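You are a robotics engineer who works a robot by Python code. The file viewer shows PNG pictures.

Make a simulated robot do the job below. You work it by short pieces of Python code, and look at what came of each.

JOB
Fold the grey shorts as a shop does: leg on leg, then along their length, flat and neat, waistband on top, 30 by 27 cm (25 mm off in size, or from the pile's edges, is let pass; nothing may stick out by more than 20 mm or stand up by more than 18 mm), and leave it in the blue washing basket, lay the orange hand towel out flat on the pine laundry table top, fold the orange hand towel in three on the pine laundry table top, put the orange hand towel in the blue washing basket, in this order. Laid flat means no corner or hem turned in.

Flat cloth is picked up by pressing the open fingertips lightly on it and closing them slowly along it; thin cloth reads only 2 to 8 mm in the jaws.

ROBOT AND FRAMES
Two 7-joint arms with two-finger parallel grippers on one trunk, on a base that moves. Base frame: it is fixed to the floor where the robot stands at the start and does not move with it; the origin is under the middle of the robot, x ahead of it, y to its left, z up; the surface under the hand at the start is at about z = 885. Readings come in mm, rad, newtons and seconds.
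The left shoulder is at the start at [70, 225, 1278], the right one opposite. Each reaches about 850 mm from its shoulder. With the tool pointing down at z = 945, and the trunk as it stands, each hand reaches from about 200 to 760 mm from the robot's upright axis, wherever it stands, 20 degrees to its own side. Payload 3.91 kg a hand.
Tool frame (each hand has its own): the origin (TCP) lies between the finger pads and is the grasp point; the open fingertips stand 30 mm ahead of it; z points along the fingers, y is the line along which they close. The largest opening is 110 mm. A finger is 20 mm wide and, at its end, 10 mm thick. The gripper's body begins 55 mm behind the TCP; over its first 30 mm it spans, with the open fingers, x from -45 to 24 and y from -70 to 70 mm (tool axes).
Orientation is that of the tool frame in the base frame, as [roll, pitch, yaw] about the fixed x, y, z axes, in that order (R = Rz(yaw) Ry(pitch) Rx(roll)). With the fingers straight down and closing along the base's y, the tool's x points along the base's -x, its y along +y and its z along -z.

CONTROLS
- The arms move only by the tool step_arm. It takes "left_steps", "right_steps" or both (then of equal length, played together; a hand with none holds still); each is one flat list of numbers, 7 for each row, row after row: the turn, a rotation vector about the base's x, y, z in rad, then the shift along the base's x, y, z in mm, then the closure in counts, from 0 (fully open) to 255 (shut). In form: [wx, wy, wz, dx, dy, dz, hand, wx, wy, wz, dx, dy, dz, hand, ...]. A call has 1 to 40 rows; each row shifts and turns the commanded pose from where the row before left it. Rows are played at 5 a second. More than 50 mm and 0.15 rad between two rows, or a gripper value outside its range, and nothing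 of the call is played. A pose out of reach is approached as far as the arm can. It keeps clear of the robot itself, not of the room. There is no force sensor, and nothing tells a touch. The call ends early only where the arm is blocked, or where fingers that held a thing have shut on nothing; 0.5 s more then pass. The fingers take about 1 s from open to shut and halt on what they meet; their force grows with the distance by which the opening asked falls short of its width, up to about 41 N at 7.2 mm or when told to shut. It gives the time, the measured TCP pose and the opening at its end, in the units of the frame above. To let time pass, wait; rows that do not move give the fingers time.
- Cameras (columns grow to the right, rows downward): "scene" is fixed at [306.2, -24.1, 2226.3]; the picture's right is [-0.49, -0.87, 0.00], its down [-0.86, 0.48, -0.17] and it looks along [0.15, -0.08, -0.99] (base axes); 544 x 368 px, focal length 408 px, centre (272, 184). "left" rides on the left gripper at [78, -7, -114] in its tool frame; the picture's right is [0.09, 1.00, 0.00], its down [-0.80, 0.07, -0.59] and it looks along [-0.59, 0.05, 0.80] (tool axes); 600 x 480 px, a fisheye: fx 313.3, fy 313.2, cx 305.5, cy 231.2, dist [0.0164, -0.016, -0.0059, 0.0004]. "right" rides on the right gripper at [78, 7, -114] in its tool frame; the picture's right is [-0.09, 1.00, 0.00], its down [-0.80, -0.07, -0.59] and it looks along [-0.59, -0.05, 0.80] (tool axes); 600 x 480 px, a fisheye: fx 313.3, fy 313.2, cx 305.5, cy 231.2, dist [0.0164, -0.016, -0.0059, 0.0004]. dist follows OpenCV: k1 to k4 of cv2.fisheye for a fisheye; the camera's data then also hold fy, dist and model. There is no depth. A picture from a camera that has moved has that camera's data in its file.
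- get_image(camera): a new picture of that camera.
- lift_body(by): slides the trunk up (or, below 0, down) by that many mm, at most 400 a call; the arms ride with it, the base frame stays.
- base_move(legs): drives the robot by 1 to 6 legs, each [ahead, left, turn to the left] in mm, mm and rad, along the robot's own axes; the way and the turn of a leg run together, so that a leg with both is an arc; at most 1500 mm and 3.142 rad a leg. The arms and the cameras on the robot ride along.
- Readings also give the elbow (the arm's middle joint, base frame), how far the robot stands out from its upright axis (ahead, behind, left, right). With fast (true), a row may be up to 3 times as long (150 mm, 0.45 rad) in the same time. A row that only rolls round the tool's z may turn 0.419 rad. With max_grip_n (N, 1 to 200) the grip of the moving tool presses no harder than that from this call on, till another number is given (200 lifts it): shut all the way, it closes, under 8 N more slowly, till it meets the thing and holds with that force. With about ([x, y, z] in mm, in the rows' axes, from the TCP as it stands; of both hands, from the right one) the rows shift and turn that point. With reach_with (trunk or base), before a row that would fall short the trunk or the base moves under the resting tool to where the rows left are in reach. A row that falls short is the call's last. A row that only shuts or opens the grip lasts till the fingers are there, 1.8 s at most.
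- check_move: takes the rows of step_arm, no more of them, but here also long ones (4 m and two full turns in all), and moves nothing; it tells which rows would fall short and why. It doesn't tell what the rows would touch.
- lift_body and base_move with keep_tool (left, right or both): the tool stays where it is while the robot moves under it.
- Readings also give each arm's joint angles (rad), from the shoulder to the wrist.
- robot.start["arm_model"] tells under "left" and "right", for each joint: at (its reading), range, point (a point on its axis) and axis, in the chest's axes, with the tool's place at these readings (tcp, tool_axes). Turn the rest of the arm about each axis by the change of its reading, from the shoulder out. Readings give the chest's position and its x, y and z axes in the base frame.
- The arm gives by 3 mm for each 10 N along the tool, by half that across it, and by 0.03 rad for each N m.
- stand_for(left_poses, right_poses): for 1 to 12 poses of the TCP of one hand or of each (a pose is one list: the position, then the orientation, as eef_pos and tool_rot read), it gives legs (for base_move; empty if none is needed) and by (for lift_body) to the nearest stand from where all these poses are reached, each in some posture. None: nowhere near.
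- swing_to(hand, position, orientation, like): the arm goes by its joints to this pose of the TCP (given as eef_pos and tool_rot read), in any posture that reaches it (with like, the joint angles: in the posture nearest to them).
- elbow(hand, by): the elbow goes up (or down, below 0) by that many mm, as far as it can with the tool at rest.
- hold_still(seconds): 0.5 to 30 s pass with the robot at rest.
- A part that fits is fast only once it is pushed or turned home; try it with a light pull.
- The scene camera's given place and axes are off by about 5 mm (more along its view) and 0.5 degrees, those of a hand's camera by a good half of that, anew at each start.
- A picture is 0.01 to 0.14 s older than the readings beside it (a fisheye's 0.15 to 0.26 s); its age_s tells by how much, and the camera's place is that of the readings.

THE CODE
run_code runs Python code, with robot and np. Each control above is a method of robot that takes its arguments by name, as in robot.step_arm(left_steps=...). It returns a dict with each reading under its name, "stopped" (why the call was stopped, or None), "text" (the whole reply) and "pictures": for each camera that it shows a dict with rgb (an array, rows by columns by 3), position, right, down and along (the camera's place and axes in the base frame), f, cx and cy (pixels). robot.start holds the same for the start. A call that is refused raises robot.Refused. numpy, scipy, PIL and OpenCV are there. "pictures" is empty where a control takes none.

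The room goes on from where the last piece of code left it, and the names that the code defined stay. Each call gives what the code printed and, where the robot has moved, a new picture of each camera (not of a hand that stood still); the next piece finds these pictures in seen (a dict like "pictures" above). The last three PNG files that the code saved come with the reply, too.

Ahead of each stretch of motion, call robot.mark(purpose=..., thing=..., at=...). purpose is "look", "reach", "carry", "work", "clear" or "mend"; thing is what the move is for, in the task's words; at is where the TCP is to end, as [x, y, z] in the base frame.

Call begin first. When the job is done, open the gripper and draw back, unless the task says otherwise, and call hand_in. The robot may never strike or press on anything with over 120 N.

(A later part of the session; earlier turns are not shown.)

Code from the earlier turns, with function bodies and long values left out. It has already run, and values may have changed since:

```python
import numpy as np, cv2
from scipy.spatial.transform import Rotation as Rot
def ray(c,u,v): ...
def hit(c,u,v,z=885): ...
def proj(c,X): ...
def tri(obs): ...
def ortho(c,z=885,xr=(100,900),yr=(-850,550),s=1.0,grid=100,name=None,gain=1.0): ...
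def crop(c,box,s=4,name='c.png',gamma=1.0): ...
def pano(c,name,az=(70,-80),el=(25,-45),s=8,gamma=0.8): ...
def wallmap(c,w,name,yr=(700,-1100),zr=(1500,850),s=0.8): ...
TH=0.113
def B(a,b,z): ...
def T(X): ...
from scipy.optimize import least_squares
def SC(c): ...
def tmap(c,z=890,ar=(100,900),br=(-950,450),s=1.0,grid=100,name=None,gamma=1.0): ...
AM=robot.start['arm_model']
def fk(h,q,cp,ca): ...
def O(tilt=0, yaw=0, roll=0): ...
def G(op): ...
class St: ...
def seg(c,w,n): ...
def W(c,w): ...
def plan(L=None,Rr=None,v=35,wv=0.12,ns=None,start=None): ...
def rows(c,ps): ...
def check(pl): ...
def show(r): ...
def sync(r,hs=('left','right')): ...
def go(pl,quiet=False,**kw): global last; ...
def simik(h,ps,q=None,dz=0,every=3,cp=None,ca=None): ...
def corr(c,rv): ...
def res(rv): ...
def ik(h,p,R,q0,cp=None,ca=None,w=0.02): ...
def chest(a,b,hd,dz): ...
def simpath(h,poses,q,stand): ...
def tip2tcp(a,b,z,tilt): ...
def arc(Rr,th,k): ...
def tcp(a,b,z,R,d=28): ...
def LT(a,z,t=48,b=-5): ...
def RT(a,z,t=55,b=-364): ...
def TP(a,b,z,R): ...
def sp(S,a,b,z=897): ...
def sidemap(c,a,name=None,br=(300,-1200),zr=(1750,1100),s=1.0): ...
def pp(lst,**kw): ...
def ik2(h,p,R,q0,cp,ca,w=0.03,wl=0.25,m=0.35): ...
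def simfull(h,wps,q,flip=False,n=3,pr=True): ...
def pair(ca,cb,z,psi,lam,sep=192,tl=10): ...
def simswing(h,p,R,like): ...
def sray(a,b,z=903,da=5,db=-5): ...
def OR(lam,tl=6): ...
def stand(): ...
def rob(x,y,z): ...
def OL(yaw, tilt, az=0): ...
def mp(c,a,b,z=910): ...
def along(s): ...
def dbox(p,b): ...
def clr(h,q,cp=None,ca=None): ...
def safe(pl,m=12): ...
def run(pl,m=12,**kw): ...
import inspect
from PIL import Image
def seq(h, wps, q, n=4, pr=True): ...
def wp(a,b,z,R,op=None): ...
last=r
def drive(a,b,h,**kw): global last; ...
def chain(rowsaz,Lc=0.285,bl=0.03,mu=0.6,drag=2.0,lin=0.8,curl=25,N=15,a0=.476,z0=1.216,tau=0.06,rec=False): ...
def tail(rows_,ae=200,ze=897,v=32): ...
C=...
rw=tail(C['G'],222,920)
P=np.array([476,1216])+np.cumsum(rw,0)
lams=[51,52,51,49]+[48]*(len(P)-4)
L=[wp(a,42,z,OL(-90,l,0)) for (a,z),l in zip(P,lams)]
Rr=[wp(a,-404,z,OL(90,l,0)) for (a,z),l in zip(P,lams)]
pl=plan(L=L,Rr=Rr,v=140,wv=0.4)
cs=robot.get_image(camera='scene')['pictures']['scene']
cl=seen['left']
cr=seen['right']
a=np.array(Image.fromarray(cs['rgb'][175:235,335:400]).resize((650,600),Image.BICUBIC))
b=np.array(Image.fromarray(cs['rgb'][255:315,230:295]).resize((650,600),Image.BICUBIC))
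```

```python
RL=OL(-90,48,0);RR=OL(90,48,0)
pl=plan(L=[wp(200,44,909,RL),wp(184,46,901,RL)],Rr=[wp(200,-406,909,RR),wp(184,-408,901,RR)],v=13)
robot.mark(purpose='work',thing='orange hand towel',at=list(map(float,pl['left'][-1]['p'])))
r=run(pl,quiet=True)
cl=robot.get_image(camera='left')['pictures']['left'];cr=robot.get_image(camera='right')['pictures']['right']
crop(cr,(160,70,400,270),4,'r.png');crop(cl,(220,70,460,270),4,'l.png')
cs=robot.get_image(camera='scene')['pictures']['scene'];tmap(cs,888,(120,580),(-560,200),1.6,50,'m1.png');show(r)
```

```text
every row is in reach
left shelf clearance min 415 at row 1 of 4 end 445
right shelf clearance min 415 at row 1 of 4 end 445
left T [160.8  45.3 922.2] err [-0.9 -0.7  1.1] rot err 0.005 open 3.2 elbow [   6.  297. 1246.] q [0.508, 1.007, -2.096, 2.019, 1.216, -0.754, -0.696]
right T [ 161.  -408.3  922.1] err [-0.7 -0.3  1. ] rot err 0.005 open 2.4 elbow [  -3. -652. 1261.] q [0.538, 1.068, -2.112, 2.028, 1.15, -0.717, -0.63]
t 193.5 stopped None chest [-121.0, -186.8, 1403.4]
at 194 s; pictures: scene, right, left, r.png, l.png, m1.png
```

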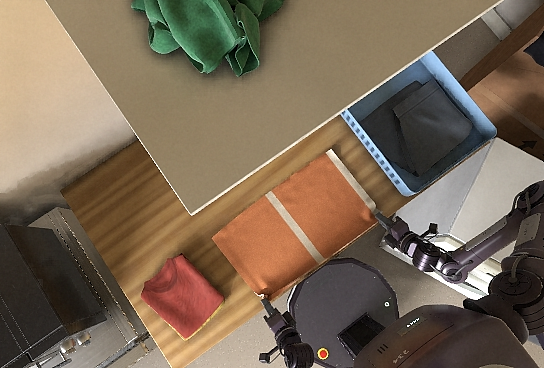

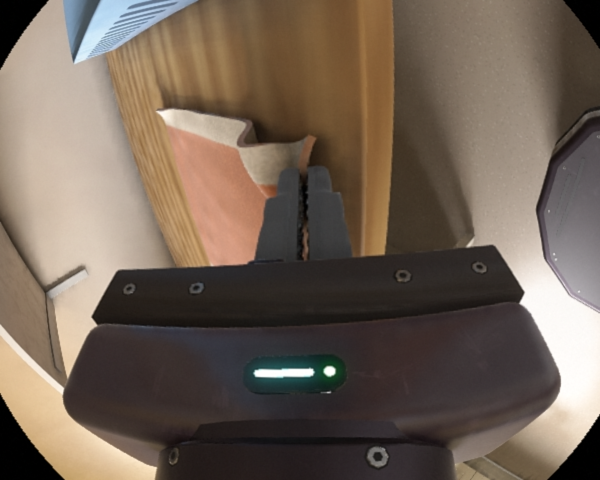

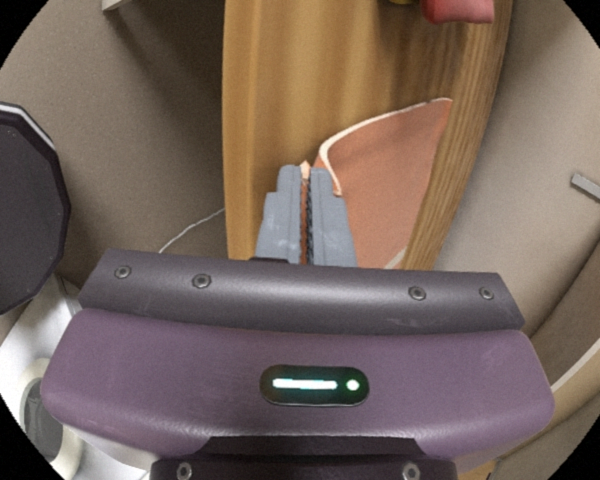

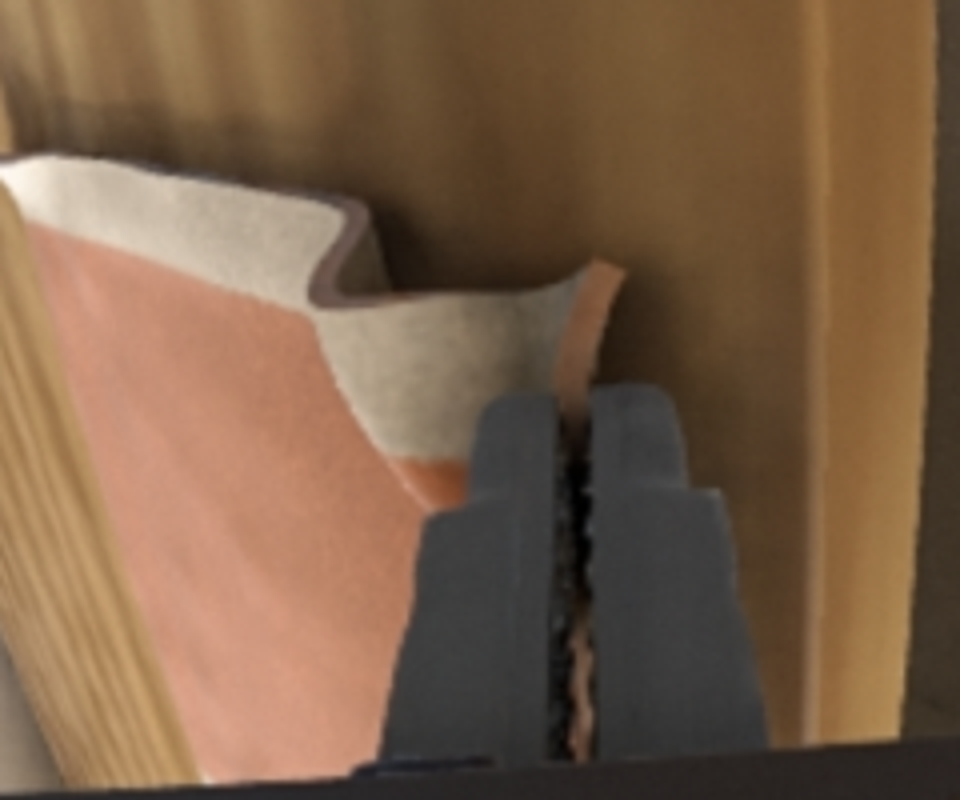

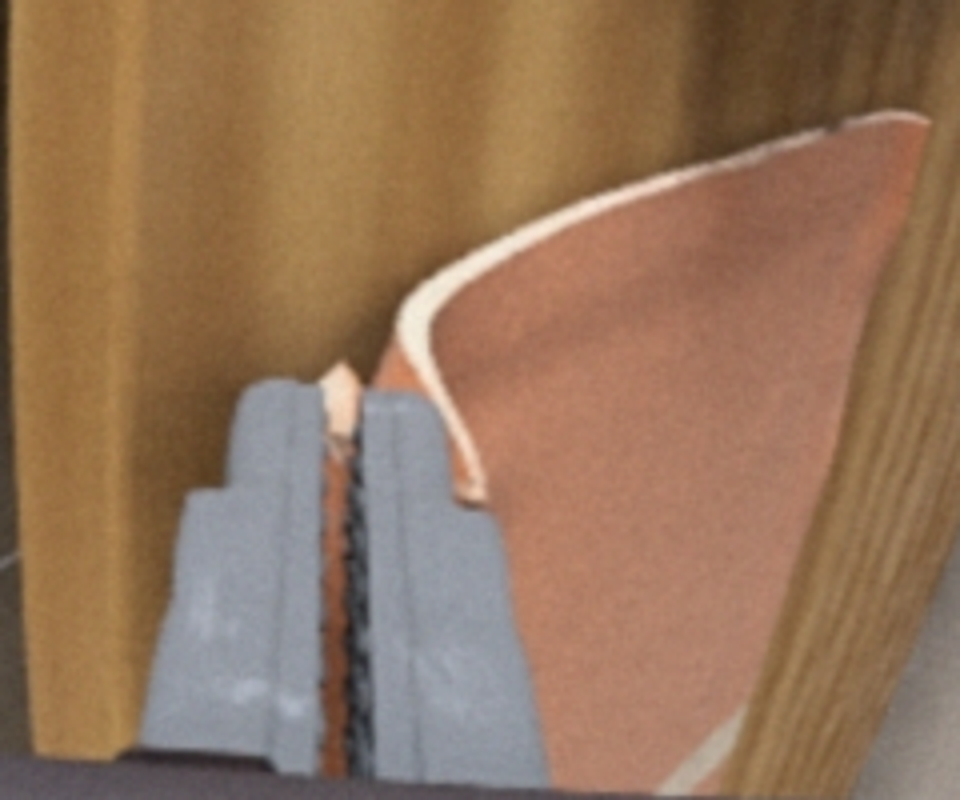

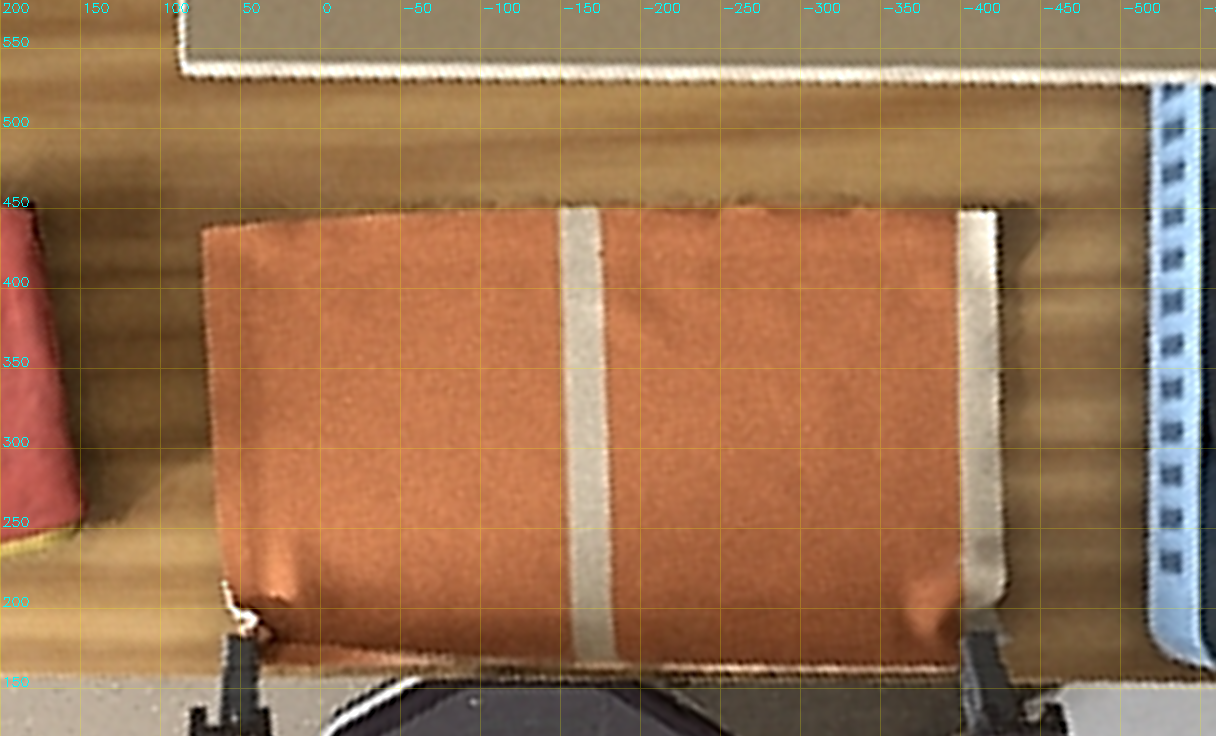

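```python
pl=plan(L=[wp(178,50,903,RL,18),wp(176,51,903,RL,18),wp(150,56,906,RL,18),wp(150,50,950,OL(-90,35,0),18)],Rr=[wp(178,-410,903,RR,18),wp(176,-410,903,RR,18),wp(150,-412,906,RR,18),wp(150,-406,950,OL(90,35,0),18)],v=[13,13,13,25],ns=[2,2,0,0])
robot.mark(purpose='clear',thing='orange hand towel',at=list(map(float,pl['left'][-1]['p'])))
r=run(pl,quiet=True)
cl=robot.get_image(camera='left')['pictures']['left'];cr=robot.get_image(camera='right')['pictures']['right']
crop(cr,(160,70,400,270),4,'r.png');crop(cl,(220,70,460,270),4,'l.png')
cs=robot.get_image(camera='scene')['pictures']['scene'];tmap(cs,888,(120,580),(-560,200),1.6,50,'m1.png');show(r)
```

```text
every row is in reach
left shelf clearance min 426 at row 9 of 9 end 426
right shelf clearance min 426 at row 9 of 9 end 426
left T [132.5  49.3 974.8] err [-0.3 -0.7  0.2] rot err 0.004 open 18.0 elbow [ -28.  334. 1307.] q [0.476, 1.276, -1.932, 2.351, 0.871, -0.918, -0.637]
right T [ 133.1 -405.9  974.7] err [0.3 0.1 0.1] rot err 0.003 open 18.4 elbow [ -38. -684. 1323.] q [0.517, 1.333, -1.939, 2.354, 0.766, -0.89, -0.552]
t 196.6 stopped None chest [-120.9, -186.7, 1403.0]
at 197 s; pictures: scene, right, left, r.png, l.png, m1.png
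```

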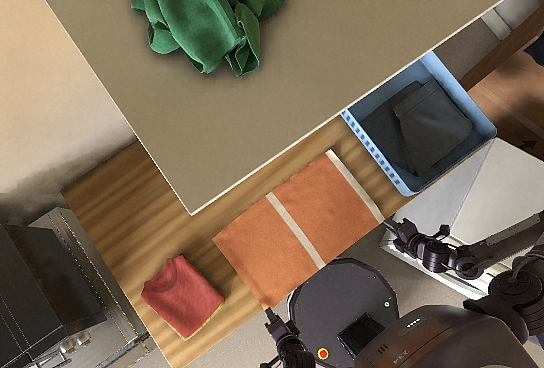

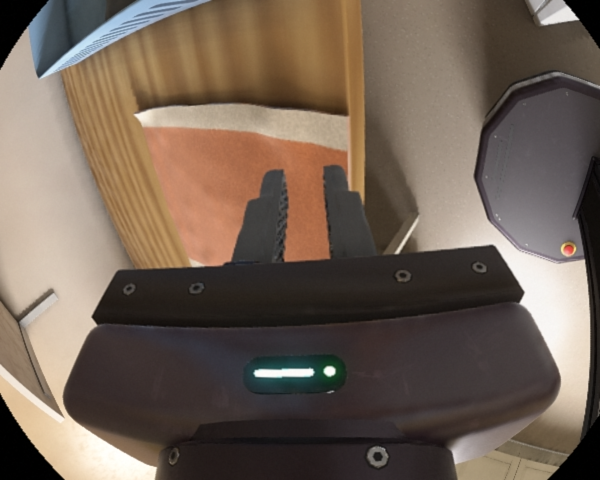

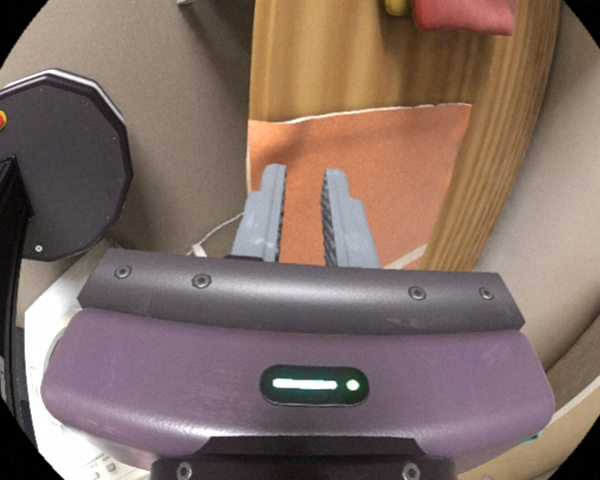

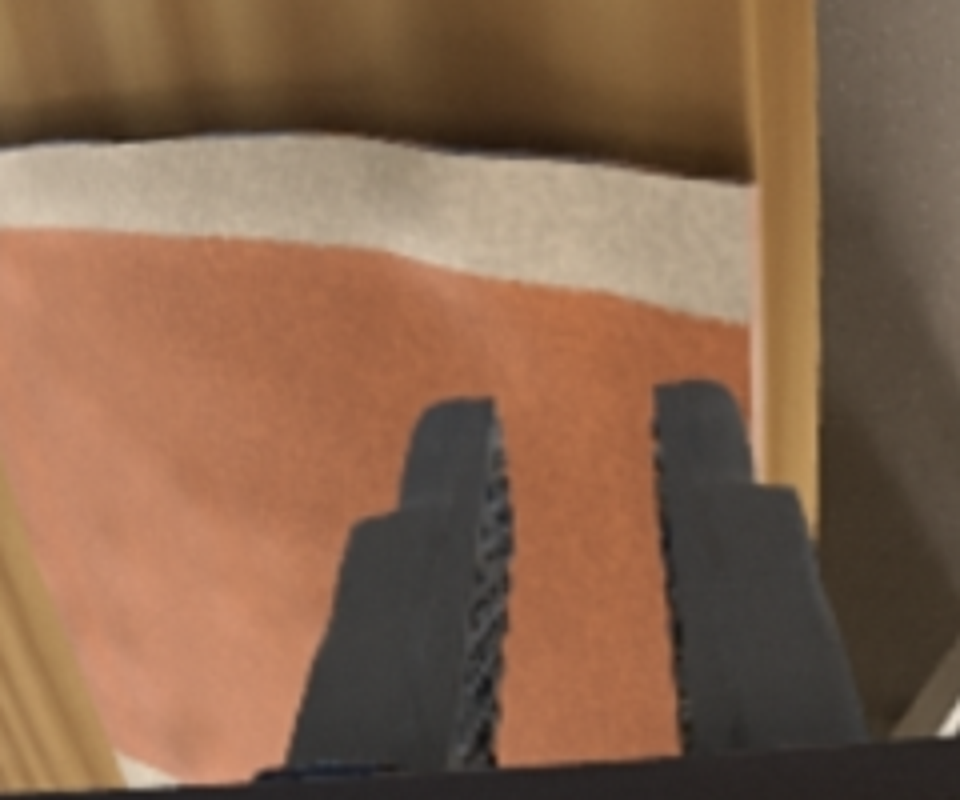

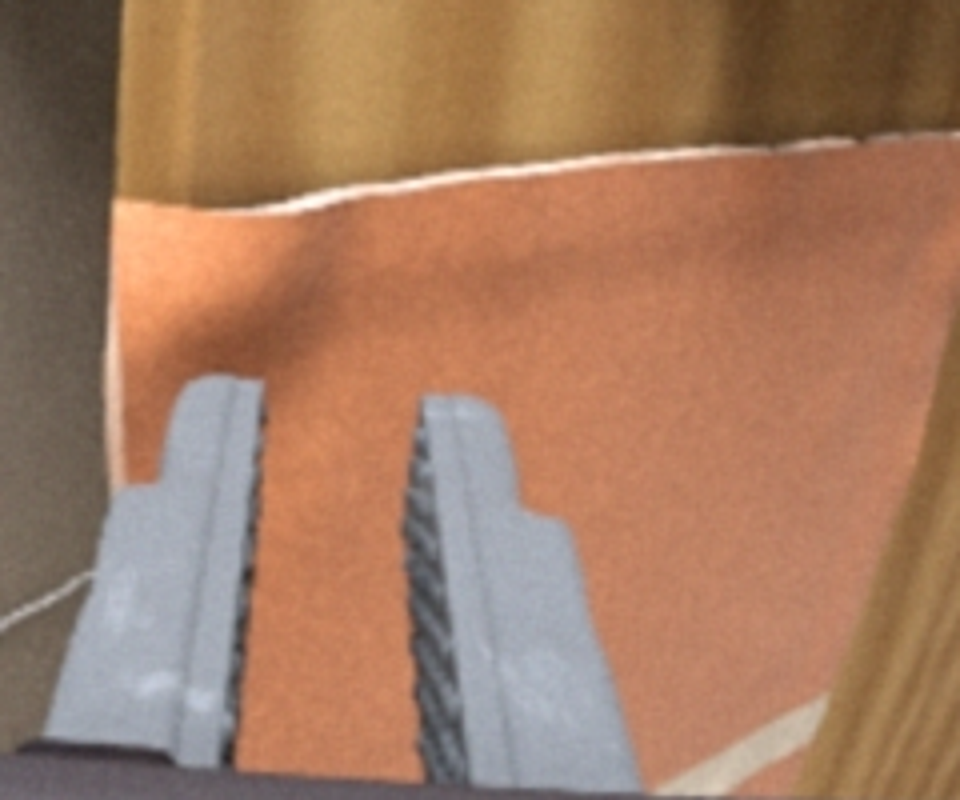

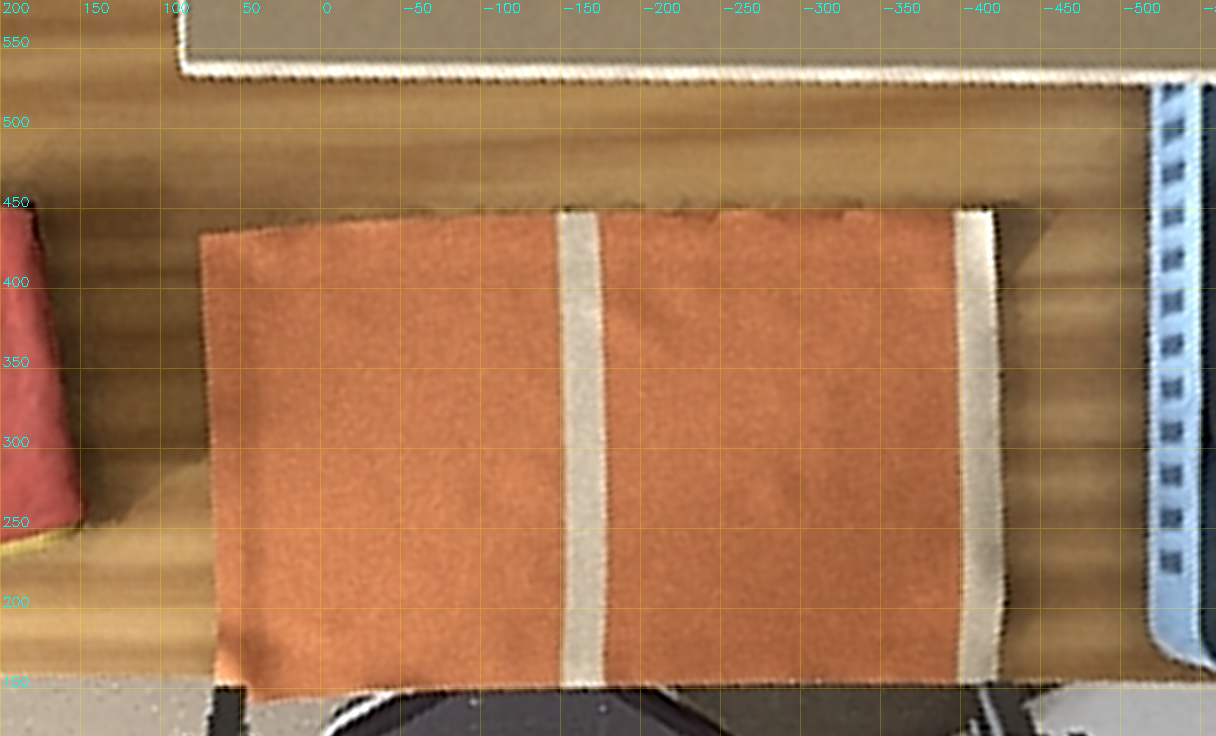

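```python
crop(cr,(110,90,230,190),8,'r.png');crop(cl,(400,80,520,180),8,'l.png');crop(cs,(310,135,360,185),16,'s.png')
S=SC(cs)
```

```text
at 197 s; pictures: r.png, l.png, s.png
```

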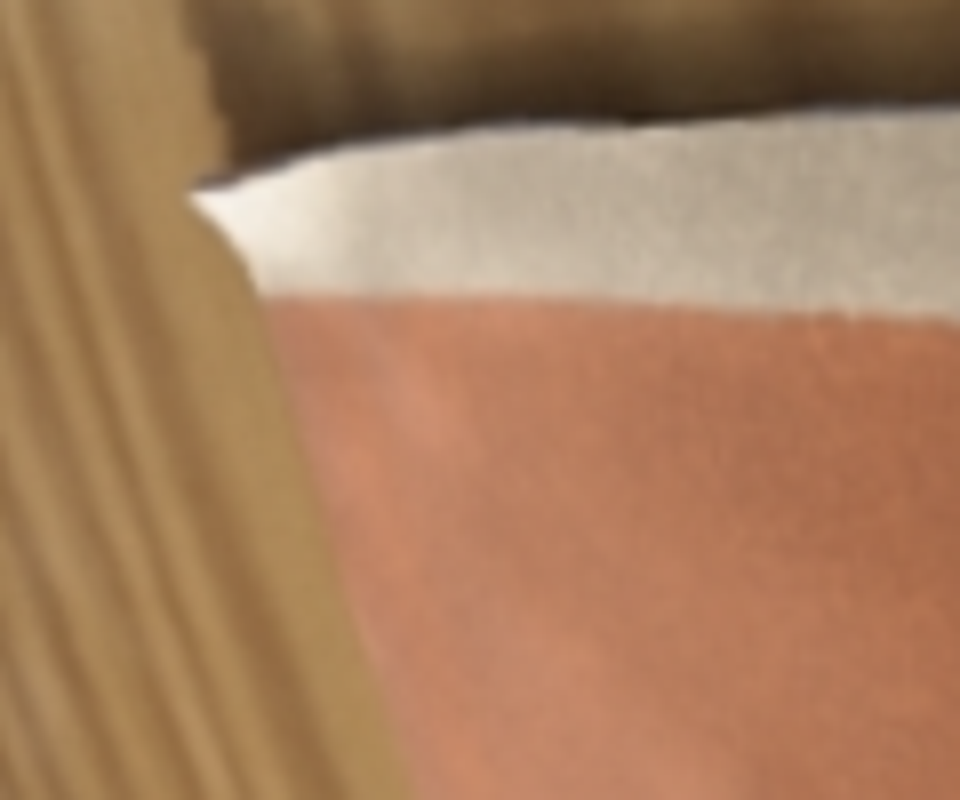

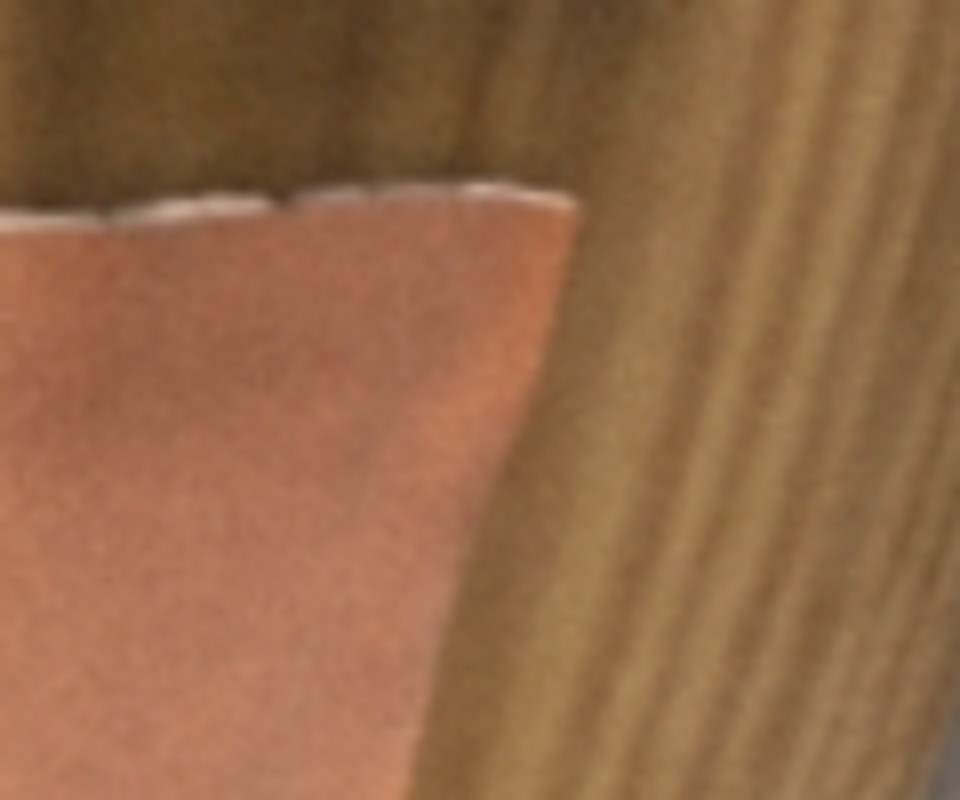

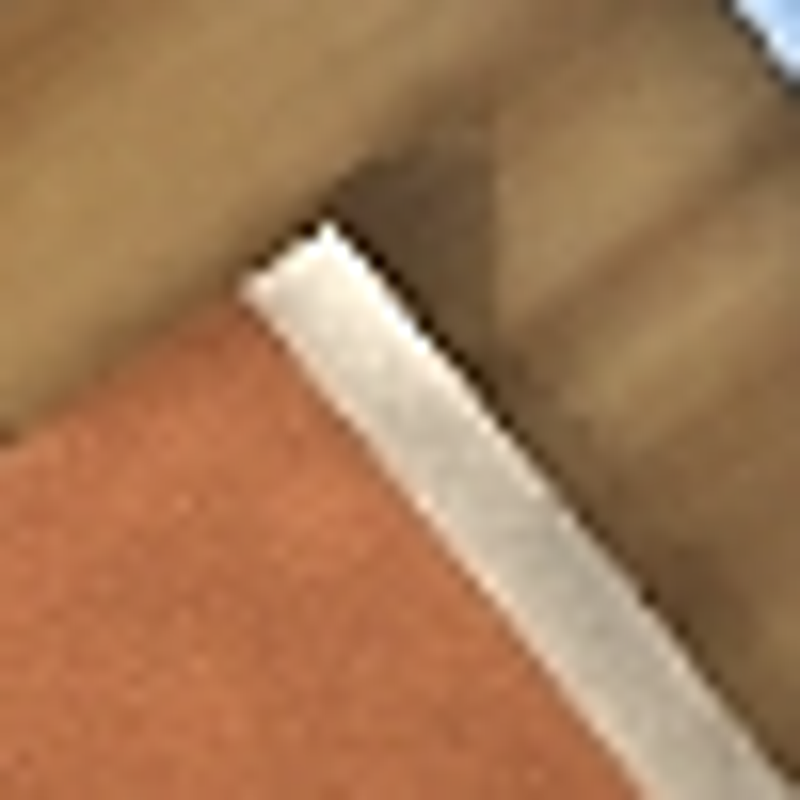

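```python
for nm,o in [('C',[(S,310+328/16-.5,135+222/16-.5),(cr,110+188/8-.5,90+192/8-.5)]),('Cin',[(S,310+242/16-.5,135+285/16-.5),(cr,110+262/8-.5,90+297/8-.5)]),('D',[(S,*mp(cs,433,75,888)),(cl,400+580/8-.5,80+205/8-.5)])]:
    X,e=tri(o);print(nm,T(X).round(1),e)
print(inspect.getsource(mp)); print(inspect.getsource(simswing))
```

```text
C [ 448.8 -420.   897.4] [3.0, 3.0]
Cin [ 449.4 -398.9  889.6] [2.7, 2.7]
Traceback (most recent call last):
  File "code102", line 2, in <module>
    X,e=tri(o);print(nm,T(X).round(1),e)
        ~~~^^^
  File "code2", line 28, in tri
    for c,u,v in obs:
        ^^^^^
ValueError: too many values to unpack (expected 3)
at 197 s; pictures: none, as the robot has not moved
```

```python
RL=OL(-90,0,0);RR=OL(90,0,0)
L=[wp(300,50,945,OL(-90,16,0),18),wp(405,52,905,RL,18),wp(408,52,885.5,RL,18)]
Rr=[wp(310,-406,945,OL(90,16,0),18),wp(425,-406,908,RR,18),wp(428,-406,885.5,RR,18)]
pl=plan(L=L,Rr=Rr,v=[42,35,8])
pl2=plan(L=L+[wp(458,52,885.5,RL,18)],Rr=Rr+[wp(463,-406,885.5,RR,18)],v=[42,35,8,12]);check(pl2);safe(pl2)
robot.mark(purpose='reach',thing='orange hand towel',at=list(map(float,pl['left'][-1]['p'])))
r=run(pl)
```

```text
every row is in reach
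left shelf clearance min 71 at row 17 of 17 end 71
right shelf clearance min 65 at row 17 of 17 end 65
every row is in reach
left shelf clearance min 98 at row 9 of 12 end 106
right shelf clearance min 73 at row 9 of 12 end 86
left T [407.7  50.5 918.7] err [-0.3 -1.5  3.2] rot err 0.003 open 18.0 elbow [ 165.  183. 1271.] q [1.044, 0.515, -1.358, 0.986, -1.251, -0.34, 0.374]
right T [ 428.3 -406.1  918.8] err [ 0.3 -0.1  3.3] rot err 0.006 open 17.6 elbow [ 179. -510. 1288.] q [1.14, 0.45, -1.52, 0.85, -1.197, -0.197, 0.346]
t 200.0 stopped None chest [-119.3, -186.4, 1403.7]
at 200 s; pictures: scene, right, left
```

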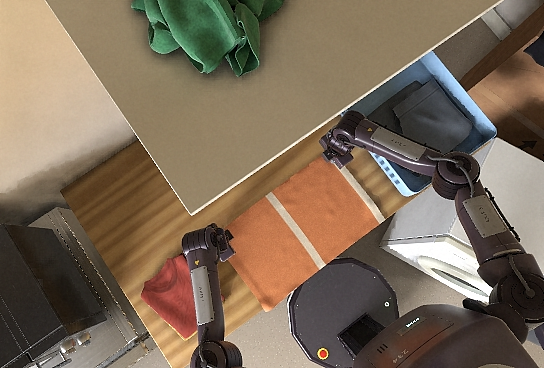

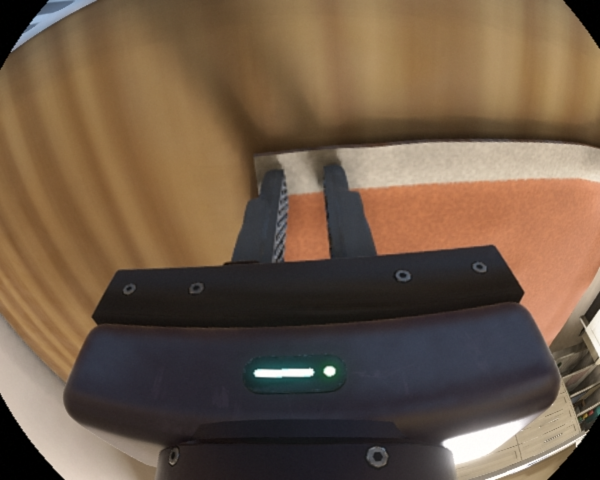

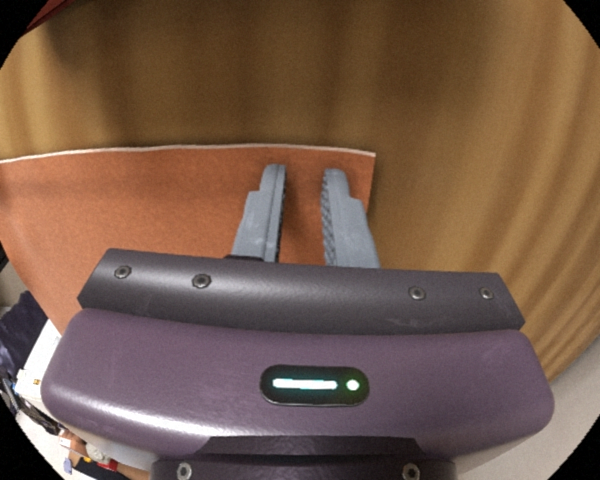

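```python
pl=plan(L=[wp(459,53,886,RL,18)],Rr=[wp(465,-407,886,RR,18)],v=10)
robot.mark(purpose='work',thing='orange hand towel',at=list(map(float,pl['left'][-1]['p'])))
r=run(pl,quiet=True)
pl=plan(L=[wp(459,53,900,RL,18),wp(440,50,945,OL(-90,6,0),18)],Rr=[wp(465,-407,900,RR,18),wp(455,-407,945,OL(90,6,0),18)],v=[14,28])
robot.mark(purpose='clear',thing='orange hand towel',at=list(map(float,pl['left'][-1]['p'])))
r=run(pl)
cs=robot.get_image(camera='scene')['pictures']['scene'];tmap(cs,888,(120,580),(-560,200),1.6,50,'m1.png');
```

```text
every row is in reach
left shelf clearance min 70 at row 6 of 6 end 70
right shelf clearance min 63 at row 6 of 6 end 63
every row is in reach
left shelf clearance min 65 at row 1 of 3 end 78
right shelf clearance min 49 at row 1 of 3 end 57
left T [435.9  48.9 975.1] err [-1.  -1.1  0.3] rot err 0.003 open 18.0 elbow [ 165.  200. 1291.] q [1.107, 0.581, -1.311, 1.126, -1.285, -0.389, 0.429]
right T [ 451.4 -408.1  975.2] err [-0.5 -1.1  0.4] rot err 0.004 open 17.6 elbow [ 173. -539. 1310.] q [1.203, 0.553, -1.464, 1.038, -1.223, -0.267, 0.412]
t 202.8 stopped None chest [-117.9, -186.5, 1403.5]
at 203 s; pictures: scene, right, left, m1.png
```

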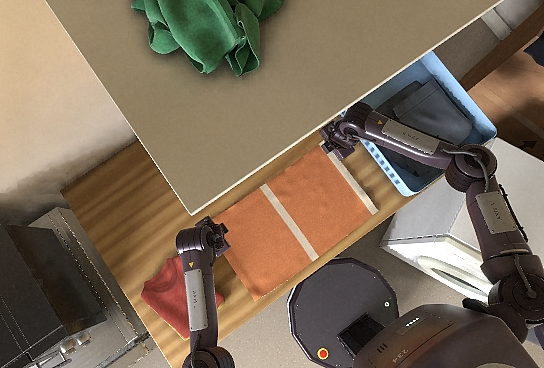

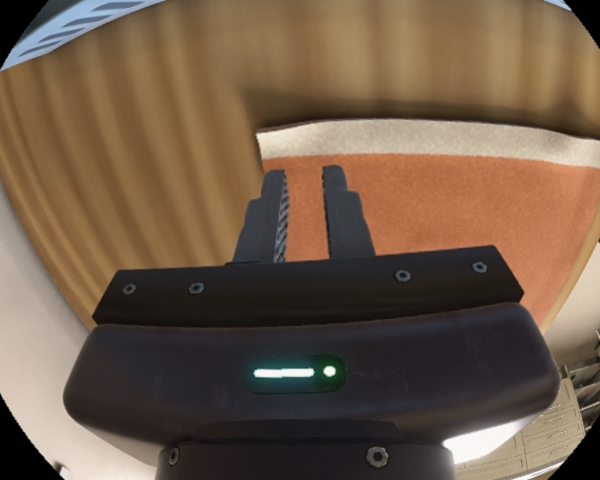

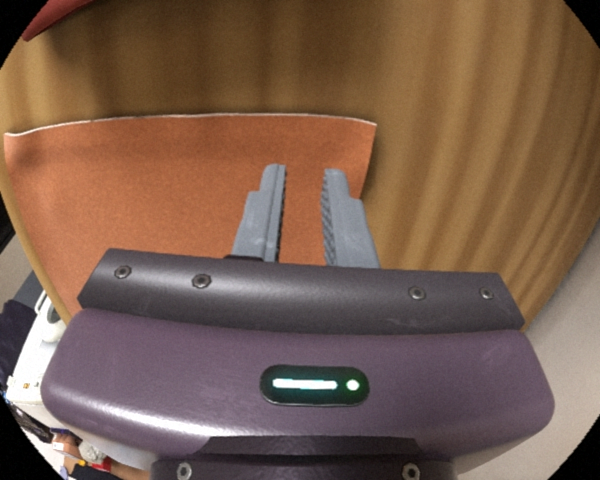

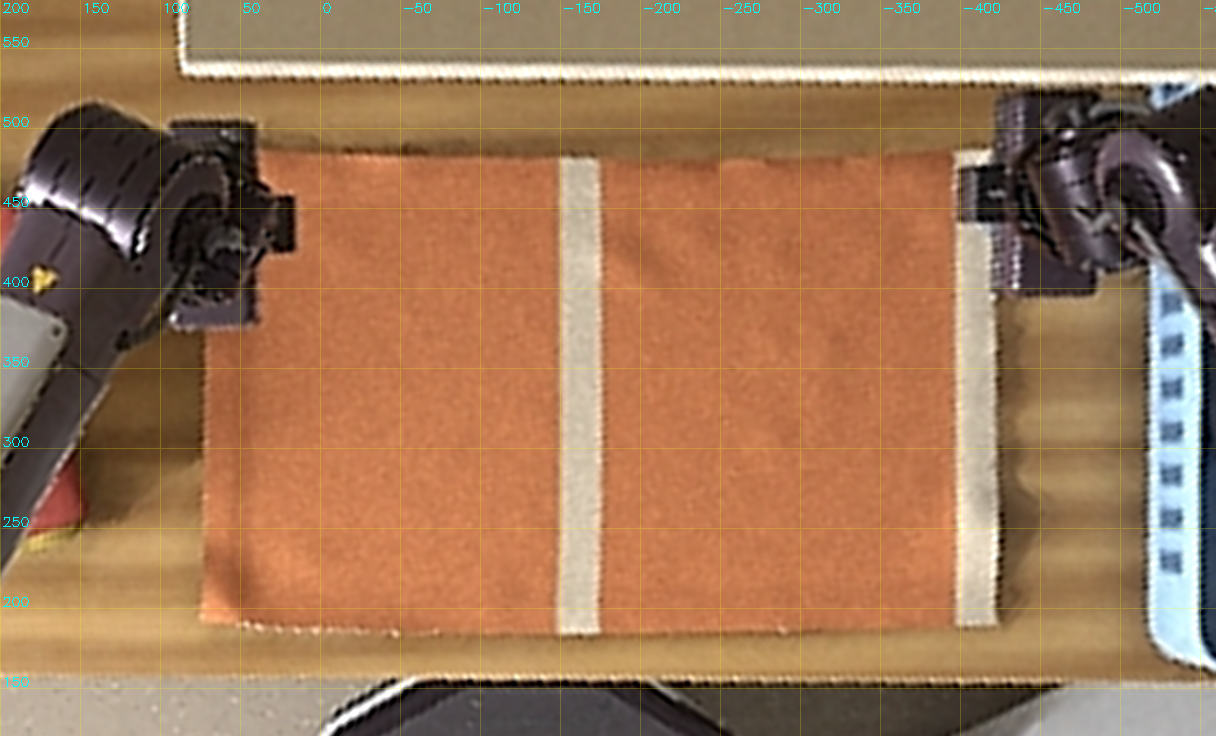

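```python
def OF(lam,tf,yaw=180):
    # closing along b; tf: fingers lean away from the robot; lam>0: fingers lean toward -b (body on the +b side)
    ax=Rot.from_euler('z',TH).apply([1,0,0])
    return Rot.from_rotvec(-ax*np.radians(lam))*OL(yaw,tf,0)
print(T(OF(40,0).apply([0,0,1])).round(2),T(OF(0,20).apply([0,0,1])).round(2),T(OF(0,0).apply([1,0,0])).round(2))
def balls(h,q,cp,ca):
    p,R,P_,A=fk(h,q,cp,ca)
    S=[(P_[2]+(P_[3]-P_[2])*f,55) for f in(.3,.65)]+[(P_[3]+(P_[4]-P_[3])*f,62 if f==0 else 46) for f in np.linspace(0,1,6)]+[(P_[4],52),(P_[5],48),(P_[6],42)]
    S+=[(p+R@[-10,y,z],36) for y in(-36,0,36) for z in(-75,-110)]+[(p+R@[85,0,-120],25),(p+R@[0,0,0],22)]
    return np.array([s[0] for s in S]),np.array([s[1] for s in S])
def selfd(qL,qR,cp,ca):
    a,ra=balls('left',qL,cp,ca);b,rb=balls('right',qR,cp,ca)
    d=(np.linalg.norm(a[:,None]-b[None],axis=2)-ra[:,None]-rb[None]).min()
    C=np.array(ca);X=(np.vstack([a[2:],b[2:]])-cp)@C.T;rr=np.r_[ra[2:],rb[2:]]
    dc=(np.linalg.norm(np.maximum(0,np.maximum([-150,-170,-330]-X,X-[170,170,150])),axis=1)-rr).min()
    return d,dc
def both(wl,wr,st,qL,qR,n=2,pr=False):
    cp,ca=chest(*st);res=[];prev=None;q={'left':qL,'right':qR}
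    for l,r_ in zip(wl,wr):
        t={'left':dict(p=B(*l[0]),R=l[1],g=0),'right':dict(p=B(*r_[0]),R=r_[1],g=0)}
        sg={h:([t[h]] if prev is None else seg(prev[h],t[h],n)) for h in t};prev=t
        for i in range(len(sg['left'])):
            e={}
            for h in t: q[h],e[h]=ik2(h,sg[h][i]['p'],sg[h][i]['R'],q[h],cp,ca)
        m={h:np.minimum(q[h]-np.array(AM[h]['range'])[:,0],np.array(AM[h]['range'])[:,1]-q[h]).min() for h in t}
        res.append([e['left'],e['right'],m['left'],m['right'],*selfd(q['left'],q['right'],cp,ca),min(clr(h,q[h],cp,ca) for h in t)])
        if pr: print(np.round(res[-1],2),q['left'].round(2),q['right'].round(2))
    return np.array(res),q
an,af=222,450
def folds(tn,tf,lam):
    wl=[wp(440,50,945,OL(-90,6,0)),wp(330,-180,950,OL(-135,tn,0)),wp(an,-417,890,OF(0,tn)),wp(an,-270,1000,OF(lam/2,tn)),wp(an,-125,900,OF(lam,tn)),wp(330,-20,960,OF(15,10)),wp(af,68,890,OF(0,tf)),wp(af,-90,1000,OF(-lam/2,tf)),wp(af,-240,905,OF(-lam,tf))]
    wr=[wp(455,-407,945,OL(90,6,0)),wp(455,-410,930,OL(135,12,0)),wp(af,-417,890,OF(0,tf)),wp(af,-270,1000,OF(lam/2,tf)),wp(af,-125,900,OF(lam,tf)),wp(330,-200,960,OF(0,10)),wp(an,68,890,OF(0,tn)),wp(an,-90,1000,OF(-lam/2,tn)),wp(an,-240,905,OF(-lam,tn))]
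    return wl,wr
qL=np.array(last['left_joint angles']);qR=np.array(last['right_joint angles'])
np.set_printoptions(suppress=True,linewidth=200)
import time;t0=time.time()
for st in[(-145,-172,0,125),(-145,-172,0,0),(-100,-172,0,0),(-100,-172,0,60),(-60,-172,0,0),(-60,-172,0,60),(-60,-172,0,125)]:
    for tn,tf,lam in[(0,20,35),(10,30,35)]:
        R_,q=both(*folds(tn,tf,lam),st,qL,qR)
        print(st,tn,tf,lam,'err',R_[2:,:2].max(1).round(),'marg',R_[2:,2:4].min().round(2),'arm-arm',R_[[2,3,4,6,7,8],4].min().round(),'chest',R_[2:,5].min().round(),'shelf',R_[2:,6].min().round())
print(time.time()-t0)
```

```text
[-0.   -0.64 -0.77] [ 0.34 -0.   -0.94] [ 1. -0.  0.]
(-145, -172, 0, 125) 0 20 35 err [33.  0. 30.  0. 29.  0. 76.] marg 0.01 arm-arm -30.0 chest -62.0 shelf 98.0
(-145, -172, 0, 125) 10 30 35 err [11.  0.  6.  0.  7.  0. 17.] marg 0.01 arm-arm -14.0 chest -58.0 shelf 113.0
(-145, -172, 0, 0) 0 20 35 err [41.  0.  0.  1. 35. 21. 71.] marg 0.01 arm-arm -25.0 chest -62.0 shelf 98.0
(-145, -172, 0, 0) 10 30 35 err [38.  0.  0.  1. 11.  0. 62.] marg 0.01 arm-arm -7.0 chest -62.0 shelf 113.0
(-100, -172, 0, 0) 0 20 35 err [39.  0. 50.  0. 35.  0. 63.] marg 0.01 arm-arm 9.0 chest 88.0 shelf 98.0
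(-100, -172, 0, 0) 10 30 35 err [42.  0. 36.  0. 38.  0. 49.] marg 0.01 arm-arm -6.0 chest 55.0 shelf 113.0
(-100, -172, 0, 60) 0 20 35 err [38.  0.  0.  0. 17.  0. 74.] marg 0.01 arm-arm 8.0 chest -62.0 shelf 98.0
(-100, -172, 0, 60) 10 30 35 err [ 1.  0. 57.  8.  0.  0. 66.] marg 0.01 arm-arm -46.0 chest -62.0 shelf 113.0
(-60, -172, 0, 0) 0 20 35 err [41.  0. 48.  0. 37.  0. 62.] marg 0.01 arm-arm 15.0 chest 57.0 shelf 98.0
(-60, -172, 0, 0) 10 30 35 err [48.  0. 41.  0. 44.  0. 54.] marg 0.01 arm-arm -6.0 chest 16.0 shelf 113.0
(-60, -172, 0, 60) 0 20 35 err [37.  0. 48.  0. 33.  0. 61.] marg 0.01 arm-arm 12.0 chest 50.0 shelf 98.0
(-60, -172, 0, 60) 10 30 35 err [ 0.  0.  0.  0.  0.  0. 63.] marg 0.01 arm-arm -6.0 chest -62.0 shelf 113.0
(-60, -172, 0, 125) 0 20 35 err [10.  0.  0.  0.  5.  0.  1.] marg 0.01 arm-arm 15.0 chest -62.0 shelf 95.0
(-60, -172, 0, 125) 10 30 35 err [0. 0. 0. 0. 0. 0. 0.] marg 0.01 arm-arm -6.0 chest -62.0 shelf 113.0
15.26882791519165
at 203 s; pictures: none, as the robot has not moved
```

```python
def pose(w): return [*map(float,B(*w[0])),*map(float,w[1].as_euler('xyz'))]
def sf(wl,wr):
    r=robot.stand_for(left_poses=[pose(w) for w in wl],right_poses=[pose(w) for w in wr]);return r
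def f1(an,af,tn,tf,lam): return [wp(an,-417,890,OF(0,tn)),wp(an,-270,1000,OF(lam/2,tn)),wp(an,-125,900,OF(lam,tn))],[wp(af,-417,890,OF(0,tf)),wp(af,-270,1000,OF(lam/2,tf)),wp(af,-125,900,OF(lam,tf))]
def f2(an,af,tn,tf,lam): return [wp(an,68,890,OF(0,tn)),wp(an,-90,1000,OF(-lam/2,tn)),wp(an,-240,905,OF(-lam,tn))],[wp(af,68,890,OF(0,tf)),wp(af,-90,1000,OF(-lam/2,tf)),wp(af,-240,905,OF(-lam,tf))]
for prm in[(230,442,0,15,35),(230,442,10,25,30)]:
    n1,a1=f1(*prm);n2,a2=f2(*prm)
    print(prm)
    print('f1 Lnear',sf(n1,a1)['text'].replace('\n',' | '))
    print('f1 Rnear',sf(a1,n1)['text'].replace('\n',' | '))
    print('both',sf(n1+a2,a1+n2)['text'].replace('\n',' | '))
    print('both other',sf(a1+n2,n1+a2)['text'].replace('\n',' | '))
```

```text
(230, 442, 0, 15, 35)
f1 Lnear legs: None | by: None
f1 Rnear legs: [[225.0, 150.0, 0.0], [0.0, 0.0, -1.047]] | by: 0.0
both legs: None | by: None
both other legs: None | by: None
(230, 442, 10, 25, 30)
f1 Lnear legs: None | by: None
f1 Rnear legs: [[150.0, 75.0, 0.0], [0.0, 0.0, -0.524]] | by: 0.0
both legs: None | by: None
both other legs: None | by: None
at 203 s; pictures: scene
```

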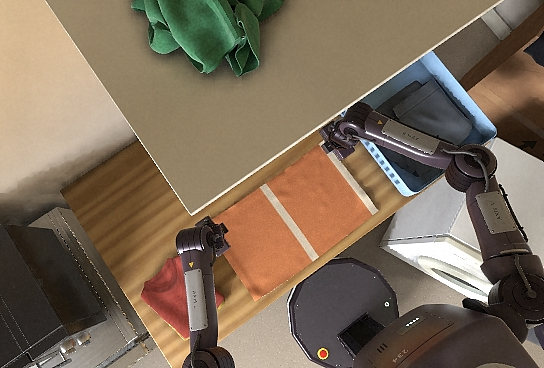

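```python
qLs=[np.array([1.6,0.5,-1.9,1.4,-1.1,-0.3,0.0]),np.array([2.0,0.8,-2.1,2.1,-1.1,-0.3,-0.3])]
qRs=[np.array([1.2,1.1,-1.9,2.2,-0.5,-0.6,-1.0]),np.array([2.0,1.0,-2.1,2.2,-1.1,-0.3,-0.3])]
def evalst(wl,wr,st,pr=False):
    best=None
    for a_,b_ in zip(qLs,qRs):
        cp,ca=chest(*st);a_,_=ik2('left',B(*wl[0][0]),wl[0][1],a_,cp,ca,w=0.003);b_,_=ik2('right',B(*wr[0][0]),wr[0][1],b_,cp,ca,w=0.003)
        R_,q=both(wl,wr,st,a_,b_,n=2,pr=pr);sc=R_[:,:2].max()-20*min(R_[:,2:4].min(),0.3)-0.02*min(R_[:,4:6].min(),40)
        if best is None or sc<best[0]: best=(sc,R_)
    return best
n1,a1=f1(225,447,0,20,35);out=[];t0=time.time()
for a in(-60,-10):
  for b in(-170,-110,-50):
    for hd in(-20,-35,-50):
      for dz in(40,125):
        sc,R_=evalst(a1,n1,(a,b,hd,dz));out.append((round(sc,1),(a,b,hd,dz),R_[:,0].round(),R_[:,1].round(),R_[:,2].min().round(2),R_[:,3].min().round(2),R_[:,4:].min(0).round()))
for o in sorted(out,key=lambda o:o[0])[:14]: print(*o)
print(time.time()-t0)
```

```text
1.1 (-10, -50, -50, 125) [0. 0. 0.] [0. 0. 0.] 0.31 0.01 [ 11. -62.  39.]
1.2 (-60, -110, -35, 125) [0. 0. 0.] [0. 0. 0.] 0.32 0.01 [ 11. -62.  81.]
1.2 (-60, -50, -50, 125) [0. 0. 0.] [0. 0. 0.] 0.33 0.01 [ 11. -62.  64.]
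2.7 (-10, -110, -50, 125) [0. 0. 0.] [0. 2. 0.] 0.3 0.01 [ 11. -62.  41.]
12.2 (-10, -170, -35, 125) [0. 0. 0.] [ 0.  0. 11.] 0.31 0.01 [ 11. -62.  59.]
27.2 (-60, -110, -50, 125) [0. 0. 0.] [ 0. 13. 26.] 0.31 0.01 [ 11. -62.  73.]
35.6 (-60, -170, -35, 125) [0. 0. 0.] [ 0.  4. 35.] 0.32 0.01 [ 11. -62.  92.]
39.1 (-10, -170, -50, 125) [0. 0. 0.] [ 0. 38. 34.] 0.17 0.01 [ 11. -62.  20.]
50.2 (-60, -50, -20, 125) [45.  0.  0.] [ 0.  0. 50.] 0.01 0.01 [  5.  -5. 100.]
51.3 (-10, -50, -20, 125) [35.  0.  0.] [ 0.  0. 51.] 0.01 0.01 [ 11.  -2. 100.]
51.5 (-60, -50, -20, 40) [27.  0.  0.] [ 0.  0. 51.] 0.01 0.01 [ 11. -43. 100.]
53.6 (-10, -50, -20, 40) [20.  0.  0.] [ 0.  0. 53.] 0.01 0.01 [ 11. -49. 100.]
54.7 (-10, -170, -50, 40) [0. 0. 0.] [ 0. 34. 54.] 0.01 0.01 [ 11. -62.  16.]
63.7 (-60, -170, -50, 125) [0. 0. 0.] [ 0. 48. 63.] 0.28 0.01 [ 11. -62.  53.]
23.056052207946777
at 203 s; pictures: none, as the robot has not moved
```

```python
rng=np.random.default_rng(0)
def sols(h,w,st,n=14):
    cp,ca=chest(*st);rg=np.array(AM[h]['range']);o=[]
    for i in range(n):
        q0=rng.uniform(rg[:,0],rg[:,1]);q,e=ik2(h,B(*w[0]),w[1],q0,cp,ca,w=0.001);q,e=ik2(h,B(*w[0]),w[1],q,cp,ca,w=0.001)
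        if e<1:
            a,ra=balls(h,q,cp,ca);X=(a[2:]-cp)@np.array(ca).T;dc=(np.linalg.norm(np.maximum(0,np.maximum([-150,-170,-330]-X,X-[170,170,150])),axis=1)-ra[2:]).min()
            _,_,P_,_=fk(h,q,cp,ca);o.append((round(np.minimum(q-rg[:,0],rg[:,1]-q).min(),2),round(dc),((P_[3]-cp)@np.array(ca).T).round(),((P_[4]-cp)@np.array(ca).T).round(),q.round(2)))
    o=sorted(o,key=lambda x:-x[0]);u=[]
    for x in o:
        if all(np.abs(x[4]-y[4]).max()>.5 for y in u): u.append(x)
    return u
st=(-40,-80,-40,125)
for tn in(0,15):
  for w in f1(225,447,tn,20,35)[0]:
    print(tn,np.round(w[0]))
    for s in sols('right',w,st)[:3]: print('   ',*s)
```

```text
0 [ 225. -417.  920.]
    0.35 -30 [  81. -222. -300.] [ 341. -103. -298.] [-0.01  0.02 -0.43  1.66  0.22 -1.65  2.65]
    0.35 165 [ 329. -332.  -95.] [ 433.  -97. -220.] [ 1.24  0.43 -1.88  1.54 -1.12 -0.28 -1.18]
0 [ 225. -261. 1029.]
    0.12 42 [ 344. -124.   47.] [ 264.   93. -121.] [ 1.77 -0.29 -2.12  1.81 -1.23 -0.01 -0.22]
0 [ 225. -108.  925.]
    0.05 -62 [ 159. -123. -267.] [ 152.  158. -314.] [ 0.34 -0.28 -1.66  1.22 -0.03 -1.95 -2.24]
15 [ 217. -417.  919.]
    0.57 152 [ 305. -384.  -84.] [ 384. -153. -232.] [ 1.26  0.62 -2.    1.77 -0.75 -0.45 -1.27]
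    0.32 -42 [  18. -197. -295.] [ 298. -141. -303.] [-0.23 -0.08 -0.21  1.81 -0.03 -1.38  2.66]
15 [ 217. -261. 1028.]
    0.22 -20 [ 158. -307. -273.] [ 221.  -34. -219.] [ 0.3   0.34 -1.27  2.08 -0.   -1.79 -2.6 ]
    0.17 7 [ 350. -139.   40.] [ 229.   58. -128.] [ 1.74 -0.23 -2.14  2.   -1.23 -0.37 -0.09]
    0.01 -29 [ 289. -268. -195.] [ 193.   -4. -247.] [ 0.87  0.21 -1.95  1.98  1.37 -1.97  2.99]
15 [ 217. -108.  924.]
    0.14 -52 [ 188. -152. -264.] [ 129.  123. -316.] [ 0.45 -0.18 -1.85  1.39 -0.11 -1.86 -2.05]
at 203 s; pictures: none, as the robot has not moved
```

```python
def chestd(P_,cp,ca):
    S=np.array([P_[3]+(P_[4]-P_[3])*f for f in(0,.33,.66,1)]+[P_[5]]);rr=np.array([62,46,46,52,48]);X=(S-cp)@np.array(ca).T
    q=np.maximum([-150,-170,-300]-X,X-[170,170,150]);return np.linalg.norm(np.maximum(q,0),axis=1)+np.minimum(q.max(1),0)-rr
def ik2(h,p,R,q0,cp,ca,w=0.03,wl=0.25,m=0.35):
    rg=np.array(AM[h]['range']); q0=np.clip(q0,rg[:,0]+.011,rg[:,1]-.011)
    def f(q):
        p_,R_,P_,_=fk(h,q,cp,ca); d=np.minimum(q-rg[:,0],rg[:,1]-q)
        return np.r_[(p_-p)/20,15*(R*Rot.from_matrix(R_).inv()).as_rotvec(),w*(q-q0)*3,wl*np.maximum(0,m-d),0.01*np.maximum(0,15-chestd(P_,cp,ca))]
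    s=least_squares(f,q0,bounds=(rg[:,0]+.01,rg[:,1]-.01),max_nfev=40); return s.x,np.linalg.norm(s.fun[:6])*20
def arm(h,ws,st,q,pr=False):
    cp,ca=chest(*st);rg=np.array(AM[h]['range']);o=[];qs=[]
    for w in ws:
        for k in range(2): q,e=ik2(h,B(*w[0]),w[1],q,cp,ca,w=0.01)
        _,_,P_,_=fk(h,q,cp,ca);o.append([e,np.minimum(q-rg[:,0],rg[:,1]-q).min(),chestd(P_,cp,ca).min(),clr(h,q,cp,ca)]);qs.append(q)
        if pr: print(h[0],np.round(w[0]),np.round(o[-1],2),'elb',T(P_[3]).round(),'j5',T(P_[4]).round(),q.round(2))
    return np.array(o),qs
q0L=np.array([1.6,0.3,-1.9,1.3,-1.1,-0.3,-0.3]);q0R=np.array([1.3,0.5,-1.95,1.7,-0.9,-0.4,-1.0])
def FR(a,t,l): return [wp(a,-417,890,OF(0,t)),wp(a,-270,1000,OF(l/2,t)),wp(a,-125,900,OF(l,t))]
def FLf(a,t,l): return [wp(a,68,890,OF(0,t)),wp(a,-90,1000,OF(-l/2,t)),wp(a,-240,905,OF(-l,t))]
t0=time.time();out=[]
for a in(-110,-70,-30):
  for b in(-110,-60,-10):
    for hd in(-22,-32,-42):
      for dz in(40,125):
        st=(a,b,hd,dz);oR,_=arm('right',FR(232,0,18),st,q0R)
        if oR[:,0].max()>1: continue
        oL,_=arm('left',FR(442,18,32)[::-1],st,q0L)
        if oL[:,0].max()>1: continue
        out.append((round(min(oR[:,1].min(),oL[:,1].min()),2),st,oR[:,1:3].min(0).round(2),oL[:,1:].min(0).round(2)))
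for o in sorted(out,key=lambda o:-o[0])[:14]: print(*o)
print(time.time()-t0)
```

```text
0.03 (-30, -10, -32, 40) [ 0.06 13.09] [ 0.03 61.93 68.29]
12.511941909790039
at 203 s; pictures: none, as the robot has not moved
```

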